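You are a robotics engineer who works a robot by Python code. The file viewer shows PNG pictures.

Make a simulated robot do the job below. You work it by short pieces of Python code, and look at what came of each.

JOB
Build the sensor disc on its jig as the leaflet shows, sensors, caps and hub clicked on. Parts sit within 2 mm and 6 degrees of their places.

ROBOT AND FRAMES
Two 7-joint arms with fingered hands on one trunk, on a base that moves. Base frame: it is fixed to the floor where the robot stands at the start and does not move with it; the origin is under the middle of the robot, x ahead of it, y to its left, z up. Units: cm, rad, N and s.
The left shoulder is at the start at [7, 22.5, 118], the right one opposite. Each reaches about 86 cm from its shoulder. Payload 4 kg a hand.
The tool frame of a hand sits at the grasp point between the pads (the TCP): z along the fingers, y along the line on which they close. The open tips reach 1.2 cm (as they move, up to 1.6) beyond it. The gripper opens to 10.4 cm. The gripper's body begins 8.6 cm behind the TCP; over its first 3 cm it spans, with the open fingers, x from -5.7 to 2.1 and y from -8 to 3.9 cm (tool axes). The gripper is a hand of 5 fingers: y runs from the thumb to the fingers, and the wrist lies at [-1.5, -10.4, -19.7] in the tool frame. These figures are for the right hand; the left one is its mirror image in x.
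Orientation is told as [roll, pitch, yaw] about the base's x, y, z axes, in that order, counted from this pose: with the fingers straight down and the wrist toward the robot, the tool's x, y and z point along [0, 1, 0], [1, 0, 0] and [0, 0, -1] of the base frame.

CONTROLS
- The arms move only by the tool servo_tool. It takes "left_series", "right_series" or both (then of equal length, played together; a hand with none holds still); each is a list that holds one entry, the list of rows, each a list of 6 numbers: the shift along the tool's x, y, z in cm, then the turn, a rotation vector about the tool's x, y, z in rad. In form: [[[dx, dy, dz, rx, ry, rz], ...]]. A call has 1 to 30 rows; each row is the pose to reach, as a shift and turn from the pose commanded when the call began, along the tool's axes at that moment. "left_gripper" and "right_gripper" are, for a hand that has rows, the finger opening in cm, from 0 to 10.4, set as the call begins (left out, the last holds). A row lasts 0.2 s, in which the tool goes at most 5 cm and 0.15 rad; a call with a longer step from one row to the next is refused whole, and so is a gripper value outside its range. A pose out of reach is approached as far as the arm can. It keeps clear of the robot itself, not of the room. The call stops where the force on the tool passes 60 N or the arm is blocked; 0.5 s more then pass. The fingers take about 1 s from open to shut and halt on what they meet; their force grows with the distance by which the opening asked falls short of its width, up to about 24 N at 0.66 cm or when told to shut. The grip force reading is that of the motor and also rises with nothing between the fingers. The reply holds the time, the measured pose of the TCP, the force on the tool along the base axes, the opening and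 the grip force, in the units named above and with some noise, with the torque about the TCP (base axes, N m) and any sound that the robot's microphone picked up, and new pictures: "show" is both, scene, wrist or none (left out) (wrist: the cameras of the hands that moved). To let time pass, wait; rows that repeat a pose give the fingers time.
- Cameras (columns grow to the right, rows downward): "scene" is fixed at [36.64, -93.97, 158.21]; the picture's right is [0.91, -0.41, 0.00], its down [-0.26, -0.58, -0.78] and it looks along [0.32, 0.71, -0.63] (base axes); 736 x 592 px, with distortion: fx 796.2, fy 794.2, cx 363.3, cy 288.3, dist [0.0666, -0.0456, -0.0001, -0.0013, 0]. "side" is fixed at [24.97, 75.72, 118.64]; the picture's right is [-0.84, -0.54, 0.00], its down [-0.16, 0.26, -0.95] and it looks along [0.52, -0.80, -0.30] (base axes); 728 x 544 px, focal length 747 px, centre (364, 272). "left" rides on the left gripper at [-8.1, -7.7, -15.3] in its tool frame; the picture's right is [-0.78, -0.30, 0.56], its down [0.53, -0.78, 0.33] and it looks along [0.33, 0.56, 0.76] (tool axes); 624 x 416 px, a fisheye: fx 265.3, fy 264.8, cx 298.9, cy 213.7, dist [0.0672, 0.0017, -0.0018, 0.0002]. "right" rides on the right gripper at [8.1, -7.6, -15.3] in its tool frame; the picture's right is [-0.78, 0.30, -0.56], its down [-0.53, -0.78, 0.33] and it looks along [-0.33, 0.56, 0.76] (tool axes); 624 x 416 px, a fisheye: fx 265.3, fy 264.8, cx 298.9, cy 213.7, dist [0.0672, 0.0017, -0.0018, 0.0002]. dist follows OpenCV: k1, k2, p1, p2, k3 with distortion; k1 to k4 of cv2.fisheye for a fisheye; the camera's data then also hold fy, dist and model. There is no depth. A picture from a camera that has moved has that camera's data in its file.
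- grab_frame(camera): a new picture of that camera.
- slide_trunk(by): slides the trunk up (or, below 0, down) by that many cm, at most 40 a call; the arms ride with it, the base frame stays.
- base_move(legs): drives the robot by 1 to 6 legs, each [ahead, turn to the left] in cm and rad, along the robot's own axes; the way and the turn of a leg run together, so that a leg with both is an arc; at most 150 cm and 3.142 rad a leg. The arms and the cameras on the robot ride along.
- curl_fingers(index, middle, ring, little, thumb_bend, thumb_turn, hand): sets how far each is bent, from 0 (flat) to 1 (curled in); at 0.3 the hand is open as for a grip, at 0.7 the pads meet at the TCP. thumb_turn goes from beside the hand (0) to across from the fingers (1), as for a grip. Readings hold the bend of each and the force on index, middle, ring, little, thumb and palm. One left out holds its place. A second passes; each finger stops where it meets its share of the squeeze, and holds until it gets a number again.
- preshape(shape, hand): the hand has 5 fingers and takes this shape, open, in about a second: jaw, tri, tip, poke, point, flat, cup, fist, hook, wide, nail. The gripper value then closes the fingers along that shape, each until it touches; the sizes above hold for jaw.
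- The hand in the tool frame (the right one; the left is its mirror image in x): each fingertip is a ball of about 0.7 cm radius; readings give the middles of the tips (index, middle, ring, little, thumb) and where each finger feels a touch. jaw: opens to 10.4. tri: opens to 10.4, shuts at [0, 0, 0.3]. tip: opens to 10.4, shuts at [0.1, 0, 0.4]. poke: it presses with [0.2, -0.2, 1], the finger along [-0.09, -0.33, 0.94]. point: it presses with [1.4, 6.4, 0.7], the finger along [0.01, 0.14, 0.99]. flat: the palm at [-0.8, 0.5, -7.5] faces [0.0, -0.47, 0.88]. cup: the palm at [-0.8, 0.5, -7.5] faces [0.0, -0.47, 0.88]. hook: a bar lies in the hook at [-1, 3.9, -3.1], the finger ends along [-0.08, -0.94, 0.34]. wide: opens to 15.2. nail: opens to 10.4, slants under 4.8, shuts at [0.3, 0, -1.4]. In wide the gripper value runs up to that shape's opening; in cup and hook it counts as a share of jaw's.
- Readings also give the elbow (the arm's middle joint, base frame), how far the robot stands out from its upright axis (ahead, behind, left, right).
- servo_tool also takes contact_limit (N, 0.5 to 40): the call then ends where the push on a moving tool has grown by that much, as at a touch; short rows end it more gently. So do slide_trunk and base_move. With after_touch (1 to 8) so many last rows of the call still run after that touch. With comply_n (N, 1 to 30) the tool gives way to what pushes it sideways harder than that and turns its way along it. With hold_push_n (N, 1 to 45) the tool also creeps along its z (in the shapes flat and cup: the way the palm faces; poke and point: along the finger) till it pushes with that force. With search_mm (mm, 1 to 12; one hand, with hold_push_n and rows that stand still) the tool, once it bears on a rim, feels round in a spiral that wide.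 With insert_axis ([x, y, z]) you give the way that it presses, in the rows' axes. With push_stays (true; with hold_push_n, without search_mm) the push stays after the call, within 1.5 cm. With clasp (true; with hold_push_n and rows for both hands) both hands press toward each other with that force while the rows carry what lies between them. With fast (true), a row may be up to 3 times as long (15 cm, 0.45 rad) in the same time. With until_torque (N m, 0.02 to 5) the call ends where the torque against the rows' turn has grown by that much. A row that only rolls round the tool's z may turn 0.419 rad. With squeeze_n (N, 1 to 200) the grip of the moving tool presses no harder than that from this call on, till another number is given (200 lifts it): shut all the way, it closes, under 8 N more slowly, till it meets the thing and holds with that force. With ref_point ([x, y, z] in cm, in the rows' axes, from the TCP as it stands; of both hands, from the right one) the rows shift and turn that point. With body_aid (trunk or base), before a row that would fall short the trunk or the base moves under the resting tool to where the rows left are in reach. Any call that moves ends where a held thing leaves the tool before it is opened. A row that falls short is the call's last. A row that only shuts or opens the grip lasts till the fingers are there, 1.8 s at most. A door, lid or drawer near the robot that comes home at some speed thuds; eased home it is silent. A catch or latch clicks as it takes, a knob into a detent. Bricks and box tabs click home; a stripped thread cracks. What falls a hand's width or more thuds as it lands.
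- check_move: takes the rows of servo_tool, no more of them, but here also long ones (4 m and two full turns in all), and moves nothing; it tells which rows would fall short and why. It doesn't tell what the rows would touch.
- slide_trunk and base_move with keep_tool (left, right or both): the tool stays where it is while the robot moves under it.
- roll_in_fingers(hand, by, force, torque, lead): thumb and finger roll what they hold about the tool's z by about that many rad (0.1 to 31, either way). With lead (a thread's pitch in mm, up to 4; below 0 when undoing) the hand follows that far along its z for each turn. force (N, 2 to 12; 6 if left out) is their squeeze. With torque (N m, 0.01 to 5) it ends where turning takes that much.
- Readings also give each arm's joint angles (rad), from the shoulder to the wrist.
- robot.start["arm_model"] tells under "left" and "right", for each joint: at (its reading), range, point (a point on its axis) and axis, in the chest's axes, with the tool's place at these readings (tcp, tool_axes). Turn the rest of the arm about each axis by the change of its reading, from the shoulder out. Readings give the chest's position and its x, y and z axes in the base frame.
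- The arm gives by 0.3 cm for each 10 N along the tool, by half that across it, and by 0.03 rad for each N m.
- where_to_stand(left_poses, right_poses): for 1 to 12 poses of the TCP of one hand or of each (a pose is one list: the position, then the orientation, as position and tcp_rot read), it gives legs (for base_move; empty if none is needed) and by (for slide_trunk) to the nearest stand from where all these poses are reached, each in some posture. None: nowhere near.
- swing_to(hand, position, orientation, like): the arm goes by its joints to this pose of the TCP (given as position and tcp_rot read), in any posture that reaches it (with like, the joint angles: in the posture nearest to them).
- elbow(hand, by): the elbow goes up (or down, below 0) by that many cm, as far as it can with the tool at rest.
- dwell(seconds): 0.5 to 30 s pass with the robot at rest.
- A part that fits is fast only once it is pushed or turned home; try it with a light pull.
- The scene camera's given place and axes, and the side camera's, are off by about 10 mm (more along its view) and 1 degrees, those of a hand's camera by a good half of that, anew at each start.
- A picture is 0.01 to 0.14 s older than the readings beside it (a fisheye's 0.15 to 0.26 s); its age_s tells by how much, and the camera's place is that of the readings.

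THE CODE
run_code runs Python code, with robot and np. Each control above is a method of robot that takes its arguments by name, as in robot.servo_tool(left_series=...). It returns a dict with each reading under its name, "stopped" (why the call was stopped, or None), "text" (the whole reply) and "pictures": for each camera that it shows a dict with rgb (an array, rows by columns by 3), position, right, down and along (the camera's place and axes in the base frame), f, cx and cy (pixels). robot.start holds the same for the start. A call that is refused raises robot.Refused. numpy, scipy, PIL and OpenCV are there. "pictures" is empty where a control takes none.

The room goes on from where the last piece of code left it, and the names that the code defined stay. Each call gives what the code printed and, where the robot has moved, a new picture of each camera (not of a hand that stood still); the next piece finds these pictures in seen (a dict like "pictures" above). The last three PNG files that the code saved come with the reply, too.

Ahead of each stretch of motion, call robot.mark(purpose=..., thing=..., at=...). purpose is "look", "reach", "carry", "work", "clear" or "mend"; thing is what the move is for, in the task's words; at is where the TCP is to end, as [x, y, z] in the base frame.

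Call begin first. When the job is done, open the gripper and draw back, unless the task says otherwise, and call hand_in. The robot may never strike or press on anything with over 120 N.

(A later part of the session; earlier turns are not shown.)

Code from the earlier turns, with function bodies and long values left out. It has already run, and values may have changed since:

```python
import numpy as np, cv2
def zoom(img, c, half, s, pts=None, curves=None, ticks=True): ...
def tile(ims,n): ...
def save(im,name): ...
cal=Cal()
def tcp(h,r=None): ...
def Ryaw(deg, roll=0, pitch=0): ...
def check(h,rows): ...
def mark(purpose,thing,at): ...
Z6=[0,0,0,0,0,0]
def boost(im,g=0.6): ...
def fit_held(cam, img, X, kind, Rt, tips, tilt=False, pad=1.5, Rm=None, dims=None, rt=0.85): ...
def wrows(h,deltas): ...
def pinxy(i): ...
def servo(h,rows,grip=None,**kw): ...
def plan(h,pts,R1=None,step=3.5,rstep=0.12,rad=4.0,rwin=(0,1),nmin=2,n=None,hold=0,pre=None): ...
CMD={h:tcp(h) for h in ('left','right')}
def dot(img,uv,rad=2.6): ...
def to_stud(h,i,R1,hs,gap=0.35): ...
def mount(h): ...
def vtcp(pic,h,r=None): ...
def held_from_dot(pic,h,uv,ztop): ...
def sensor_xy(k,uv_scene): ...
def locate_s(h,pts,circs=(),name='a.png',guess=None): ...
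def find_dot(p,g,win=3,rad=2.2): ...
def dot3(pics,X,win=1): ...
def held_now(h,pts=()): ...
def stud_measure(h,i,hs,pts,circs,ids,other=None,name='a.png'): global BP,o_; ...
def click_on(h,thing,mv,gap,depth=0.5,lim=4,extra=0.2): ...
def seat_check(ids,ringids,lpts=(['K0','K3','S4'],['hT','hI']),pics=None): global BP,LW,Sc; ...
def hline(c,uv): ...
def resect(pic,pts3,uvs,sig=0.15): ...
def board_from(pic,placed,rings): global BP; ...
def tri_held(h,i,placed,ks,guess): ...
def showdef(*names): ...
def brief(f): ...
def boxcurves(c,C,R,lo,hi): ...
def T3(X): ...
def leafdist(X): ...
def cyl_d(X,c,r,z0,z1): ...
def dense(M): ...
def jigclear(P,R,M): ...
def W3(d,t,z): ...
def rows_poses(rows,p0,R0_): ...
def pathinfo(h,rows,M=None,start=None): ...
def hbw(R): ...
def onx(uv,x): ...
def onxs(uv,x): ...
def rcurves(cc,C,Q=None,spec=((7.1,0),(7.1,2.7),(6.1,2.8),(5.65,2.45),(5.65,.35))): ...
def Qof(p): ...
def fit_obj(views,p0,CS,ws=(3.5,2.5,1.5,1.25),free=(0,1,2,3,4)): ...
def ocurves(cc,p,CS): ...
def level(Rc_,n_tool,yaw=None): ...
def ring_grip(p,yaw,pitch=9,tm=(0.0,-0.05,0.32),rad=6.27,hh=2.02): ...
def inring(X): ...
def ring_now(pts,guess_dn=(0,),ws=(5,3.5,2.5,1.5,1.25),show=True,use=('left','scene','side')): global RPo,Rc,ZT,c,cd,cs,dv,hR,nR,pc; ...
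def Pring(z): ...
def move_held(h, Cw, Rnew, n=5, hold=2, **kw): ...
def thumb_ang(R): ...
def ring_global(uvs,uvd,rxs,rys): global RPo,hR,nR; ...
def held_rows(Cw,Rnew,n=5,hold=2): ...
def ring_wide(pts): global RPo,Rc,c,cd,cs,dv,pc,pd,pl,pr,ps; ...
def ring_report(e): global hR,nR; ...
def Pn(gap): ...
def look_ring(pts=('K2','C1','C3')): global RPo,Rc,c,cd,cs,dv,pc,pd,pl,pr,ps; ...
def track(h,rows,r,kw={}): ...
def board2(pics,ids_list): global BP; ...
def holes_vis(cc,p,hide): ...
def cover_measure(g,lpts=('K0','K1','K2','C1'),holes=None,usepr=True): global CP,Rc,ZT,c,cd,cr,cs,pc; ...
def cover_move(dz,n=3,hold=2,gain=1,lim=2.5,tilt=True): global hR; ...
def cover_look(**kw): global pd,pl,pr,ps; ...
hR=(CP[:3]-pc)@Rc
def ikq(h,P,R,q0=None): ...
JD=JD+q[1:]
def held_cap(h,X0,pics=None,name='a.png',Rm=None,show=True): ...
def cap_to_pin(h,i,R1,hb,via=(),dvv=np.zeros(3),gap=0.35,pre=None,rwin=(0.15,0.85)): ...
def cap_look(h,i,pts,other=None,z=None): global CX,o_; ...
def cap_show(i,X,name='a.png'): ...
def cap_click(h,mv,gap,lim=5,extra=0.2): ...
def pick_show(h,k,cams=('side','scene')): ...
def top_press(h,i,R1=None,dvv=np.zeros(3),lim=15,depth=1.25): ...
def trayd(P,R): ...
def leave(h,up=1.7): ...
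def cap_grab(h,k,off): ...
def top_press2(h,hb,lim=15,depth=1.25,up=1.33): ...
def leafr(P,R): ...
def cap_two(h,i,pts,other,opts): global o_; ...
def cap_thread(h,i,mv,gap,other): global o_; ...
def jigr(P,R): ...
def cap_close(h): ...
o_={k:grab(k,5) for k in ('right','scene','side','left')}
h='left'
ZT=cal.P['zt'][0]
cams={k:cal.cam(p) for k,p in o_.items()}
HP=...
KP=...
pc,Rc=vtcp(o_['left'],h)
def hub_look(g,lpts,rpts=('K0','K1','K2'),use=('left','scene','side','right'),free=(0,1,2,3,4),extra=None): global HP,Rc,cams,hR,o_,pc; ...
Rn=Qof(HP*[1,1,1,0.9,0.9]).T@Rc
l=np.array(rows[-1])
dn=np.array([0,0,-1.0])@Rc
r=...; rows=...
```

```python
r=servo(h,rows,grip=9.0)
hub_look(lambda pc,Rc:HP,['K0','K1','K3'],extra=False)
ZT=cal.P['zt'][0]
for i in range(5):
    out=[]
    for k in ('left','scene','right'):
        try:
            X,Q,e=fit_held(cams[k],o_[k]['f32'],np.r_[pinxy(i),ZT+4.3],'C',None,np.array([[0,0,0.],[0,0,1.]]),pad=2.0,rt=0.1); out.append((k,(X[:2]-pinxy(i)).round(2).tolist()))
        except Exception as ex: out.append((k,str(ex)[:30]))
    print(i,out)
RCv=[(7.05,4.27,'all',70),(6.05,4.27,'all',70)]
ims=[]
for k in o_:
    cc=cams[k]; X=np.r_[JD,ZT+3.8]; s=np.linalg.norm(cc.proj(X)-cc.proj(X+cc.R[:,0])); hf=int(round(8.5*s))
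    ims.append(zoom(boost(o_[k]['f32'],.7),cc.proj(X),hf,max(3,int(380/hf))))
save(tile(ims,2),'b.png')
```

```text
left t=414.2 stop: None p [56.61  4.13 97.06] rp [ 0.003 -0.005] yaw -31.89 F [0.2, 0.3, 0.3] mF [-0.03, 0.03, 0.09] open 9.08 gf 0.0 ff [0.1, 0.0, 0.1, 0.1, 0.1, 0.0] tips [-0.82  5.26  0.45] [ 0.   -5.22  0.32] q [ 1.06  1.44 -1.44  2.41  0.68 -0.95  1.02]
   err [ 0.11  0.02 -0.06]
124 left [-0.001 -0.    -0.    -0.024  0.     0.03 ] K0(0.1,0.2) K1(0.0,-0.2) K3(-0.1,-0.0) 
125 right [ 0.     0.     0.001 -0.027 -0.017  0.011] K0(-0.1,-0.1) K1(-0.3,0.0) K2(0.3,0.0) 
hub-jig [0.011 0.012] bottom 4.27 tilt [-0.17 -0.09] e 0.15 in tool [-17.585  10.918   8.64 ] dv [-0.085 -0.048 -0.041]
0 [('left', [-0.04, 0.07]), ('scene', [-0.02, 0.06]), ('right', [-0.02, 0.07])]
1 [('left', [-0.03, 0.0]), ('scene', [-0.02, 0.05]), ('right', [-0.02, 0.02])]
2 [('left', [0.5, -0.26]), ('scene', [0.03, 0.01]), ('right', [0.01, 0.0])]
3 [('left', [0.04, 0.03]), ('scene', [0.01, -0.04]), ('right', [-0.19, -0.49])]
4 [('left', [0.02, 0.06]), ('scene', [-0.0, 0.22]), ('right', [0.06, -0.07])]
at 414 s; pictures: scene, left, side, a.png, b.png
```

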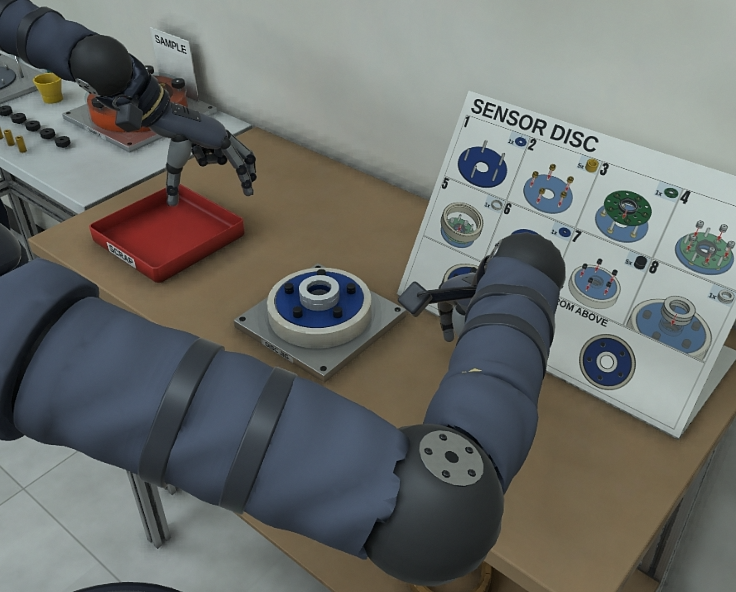

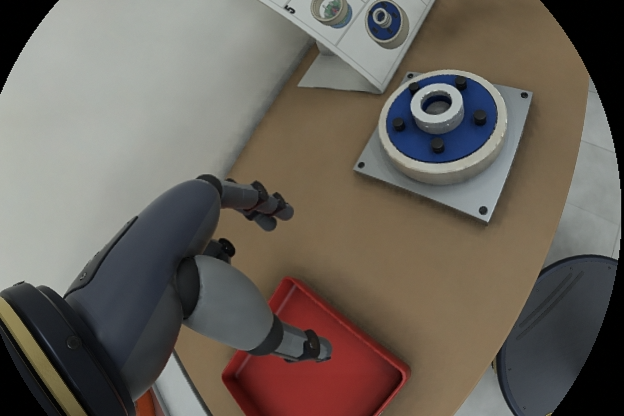

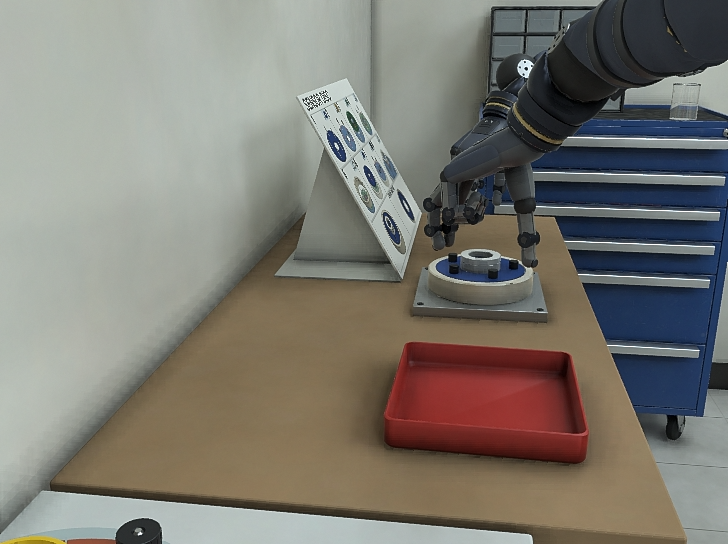

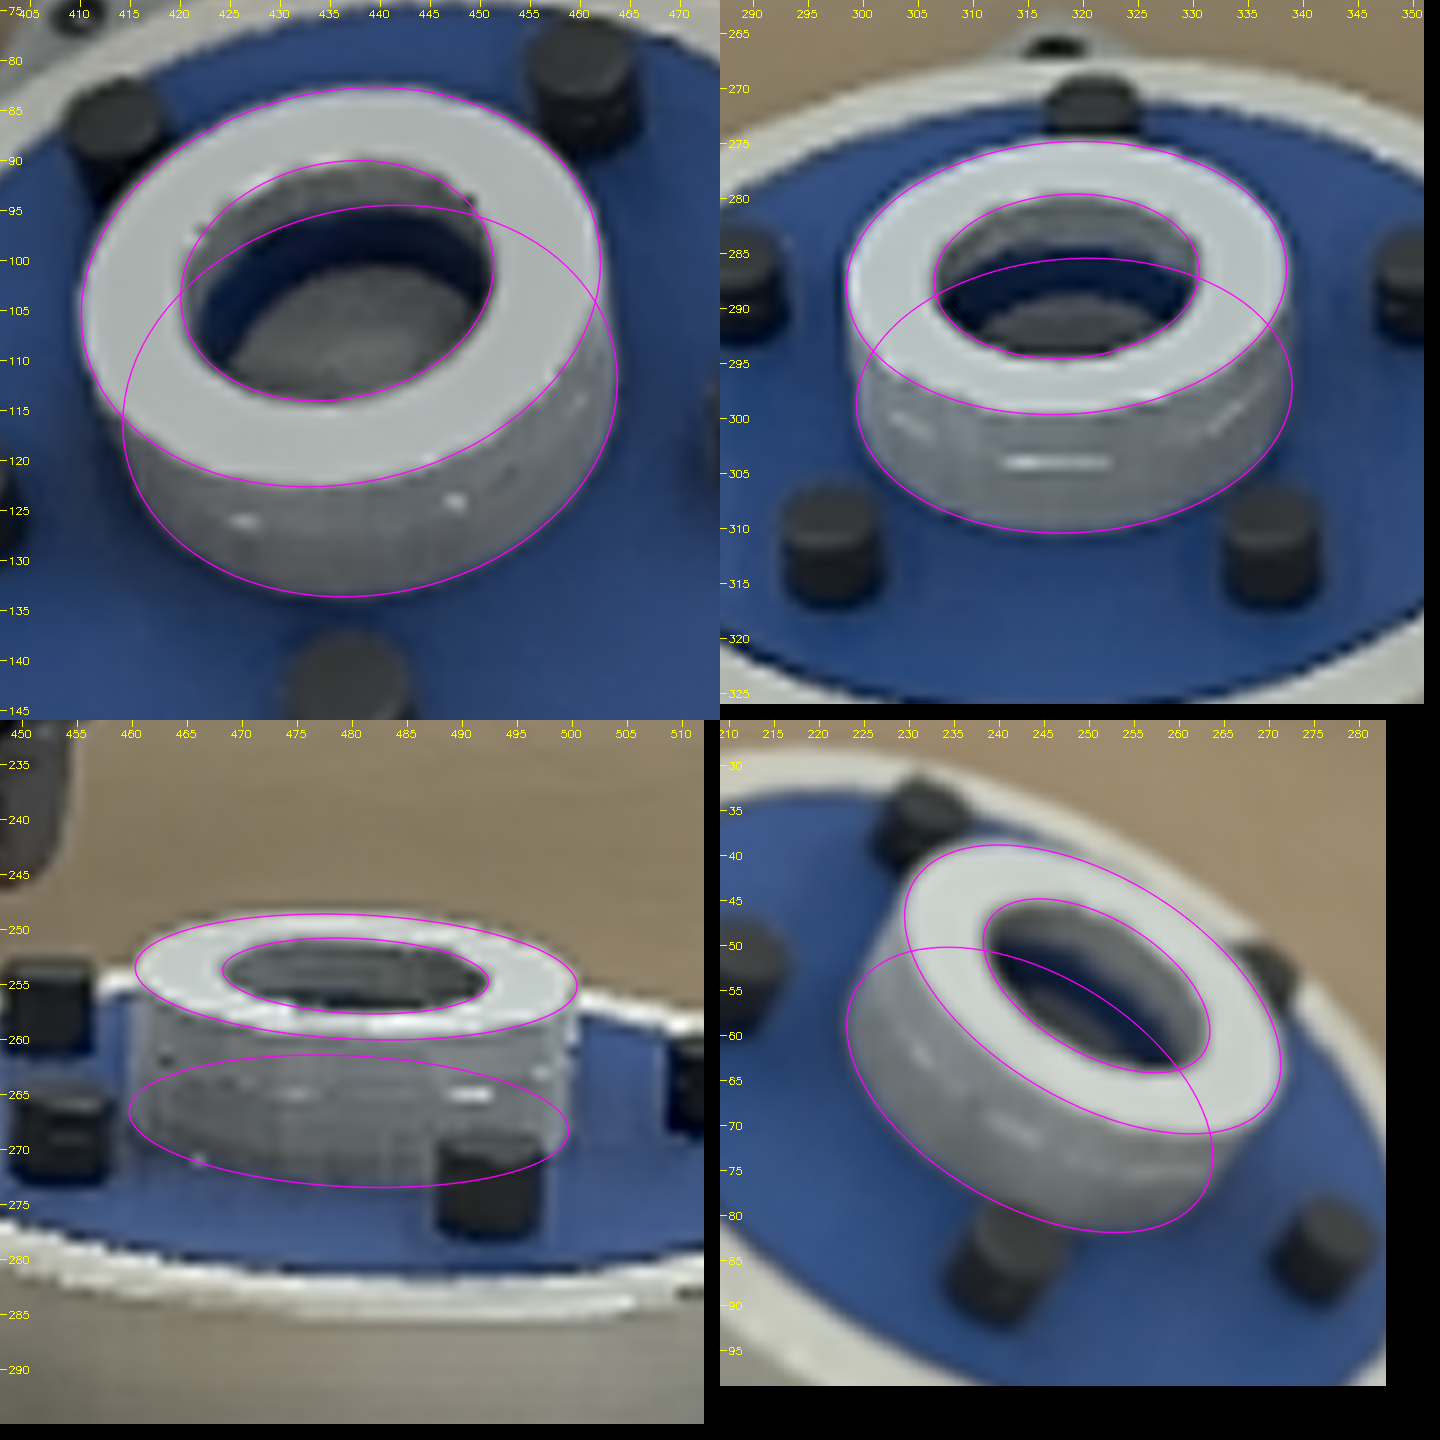

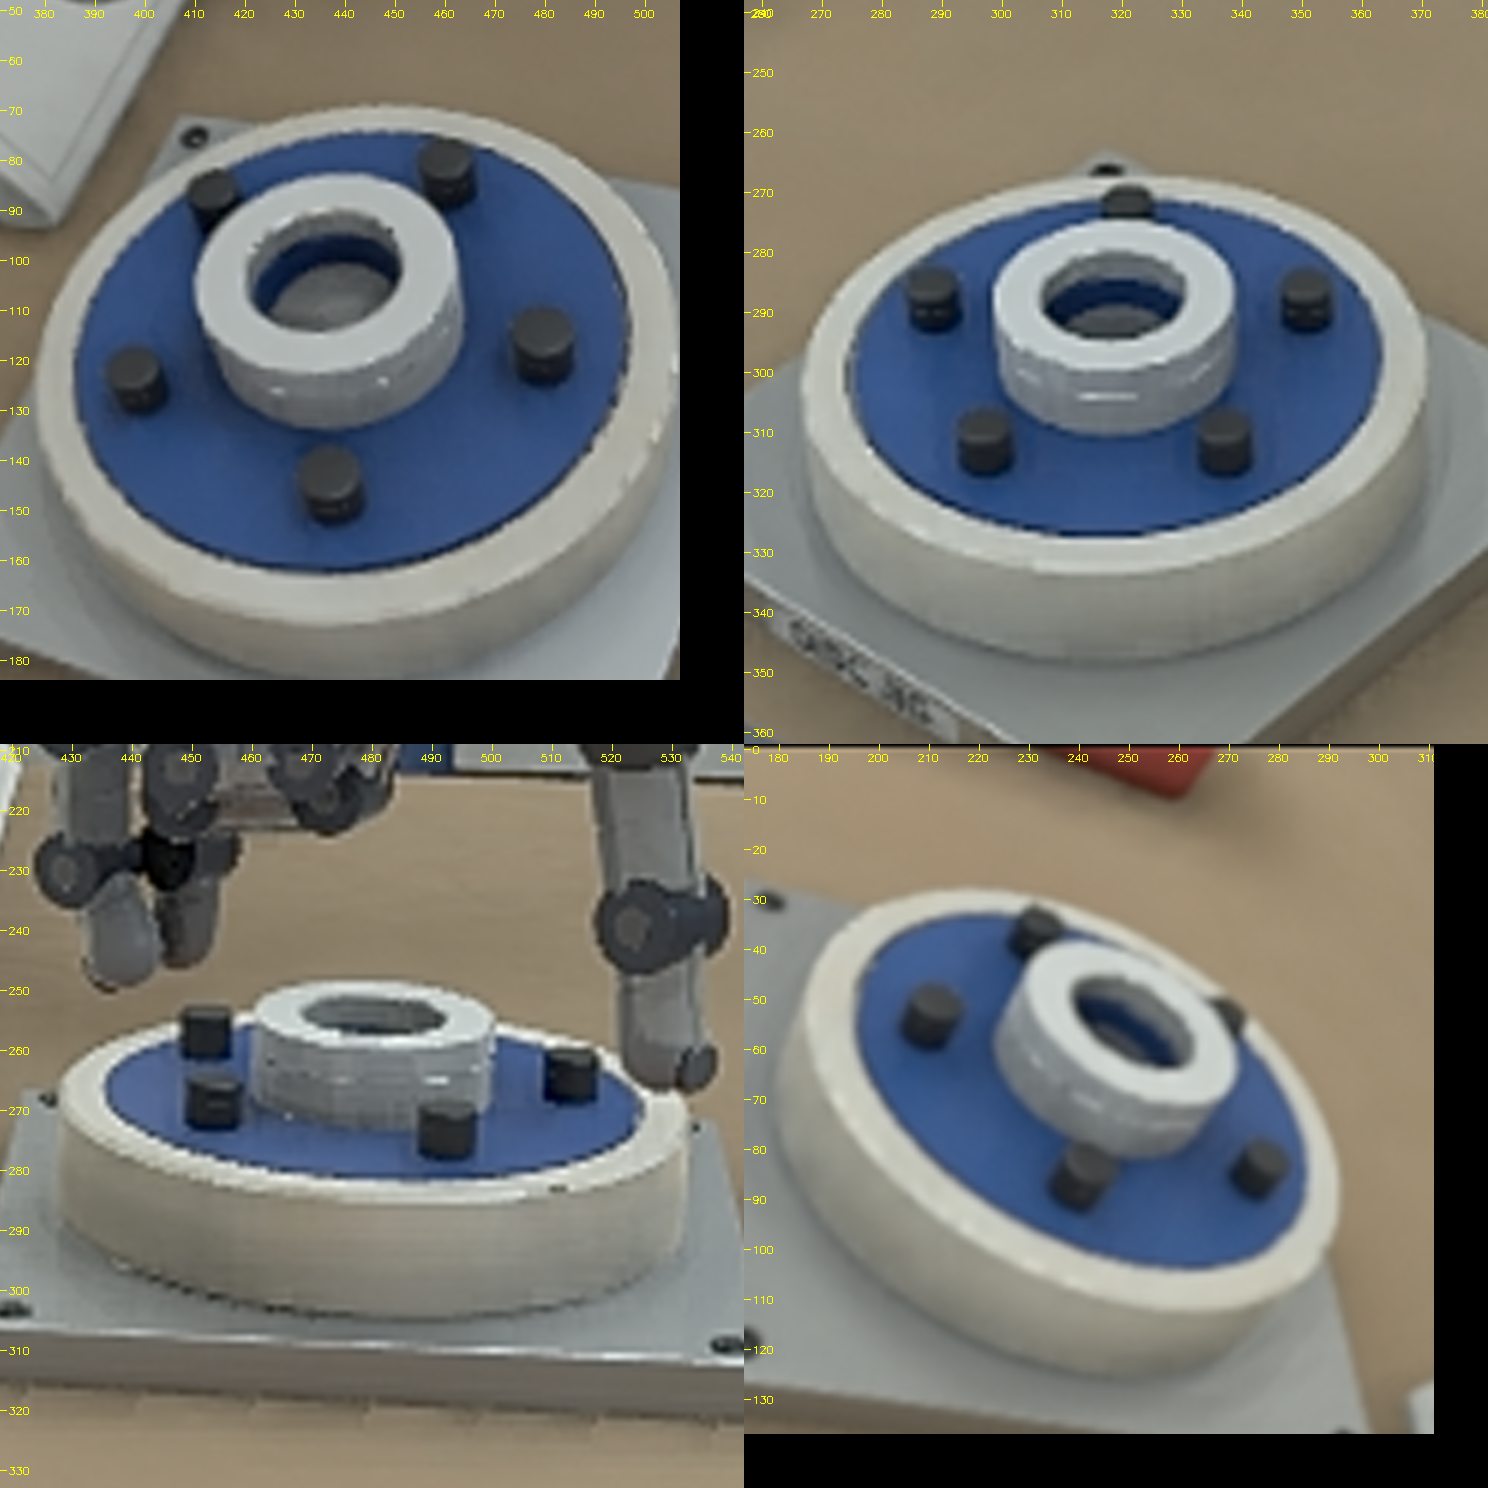

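Request:
hand_in()

```text
Handed in.
```

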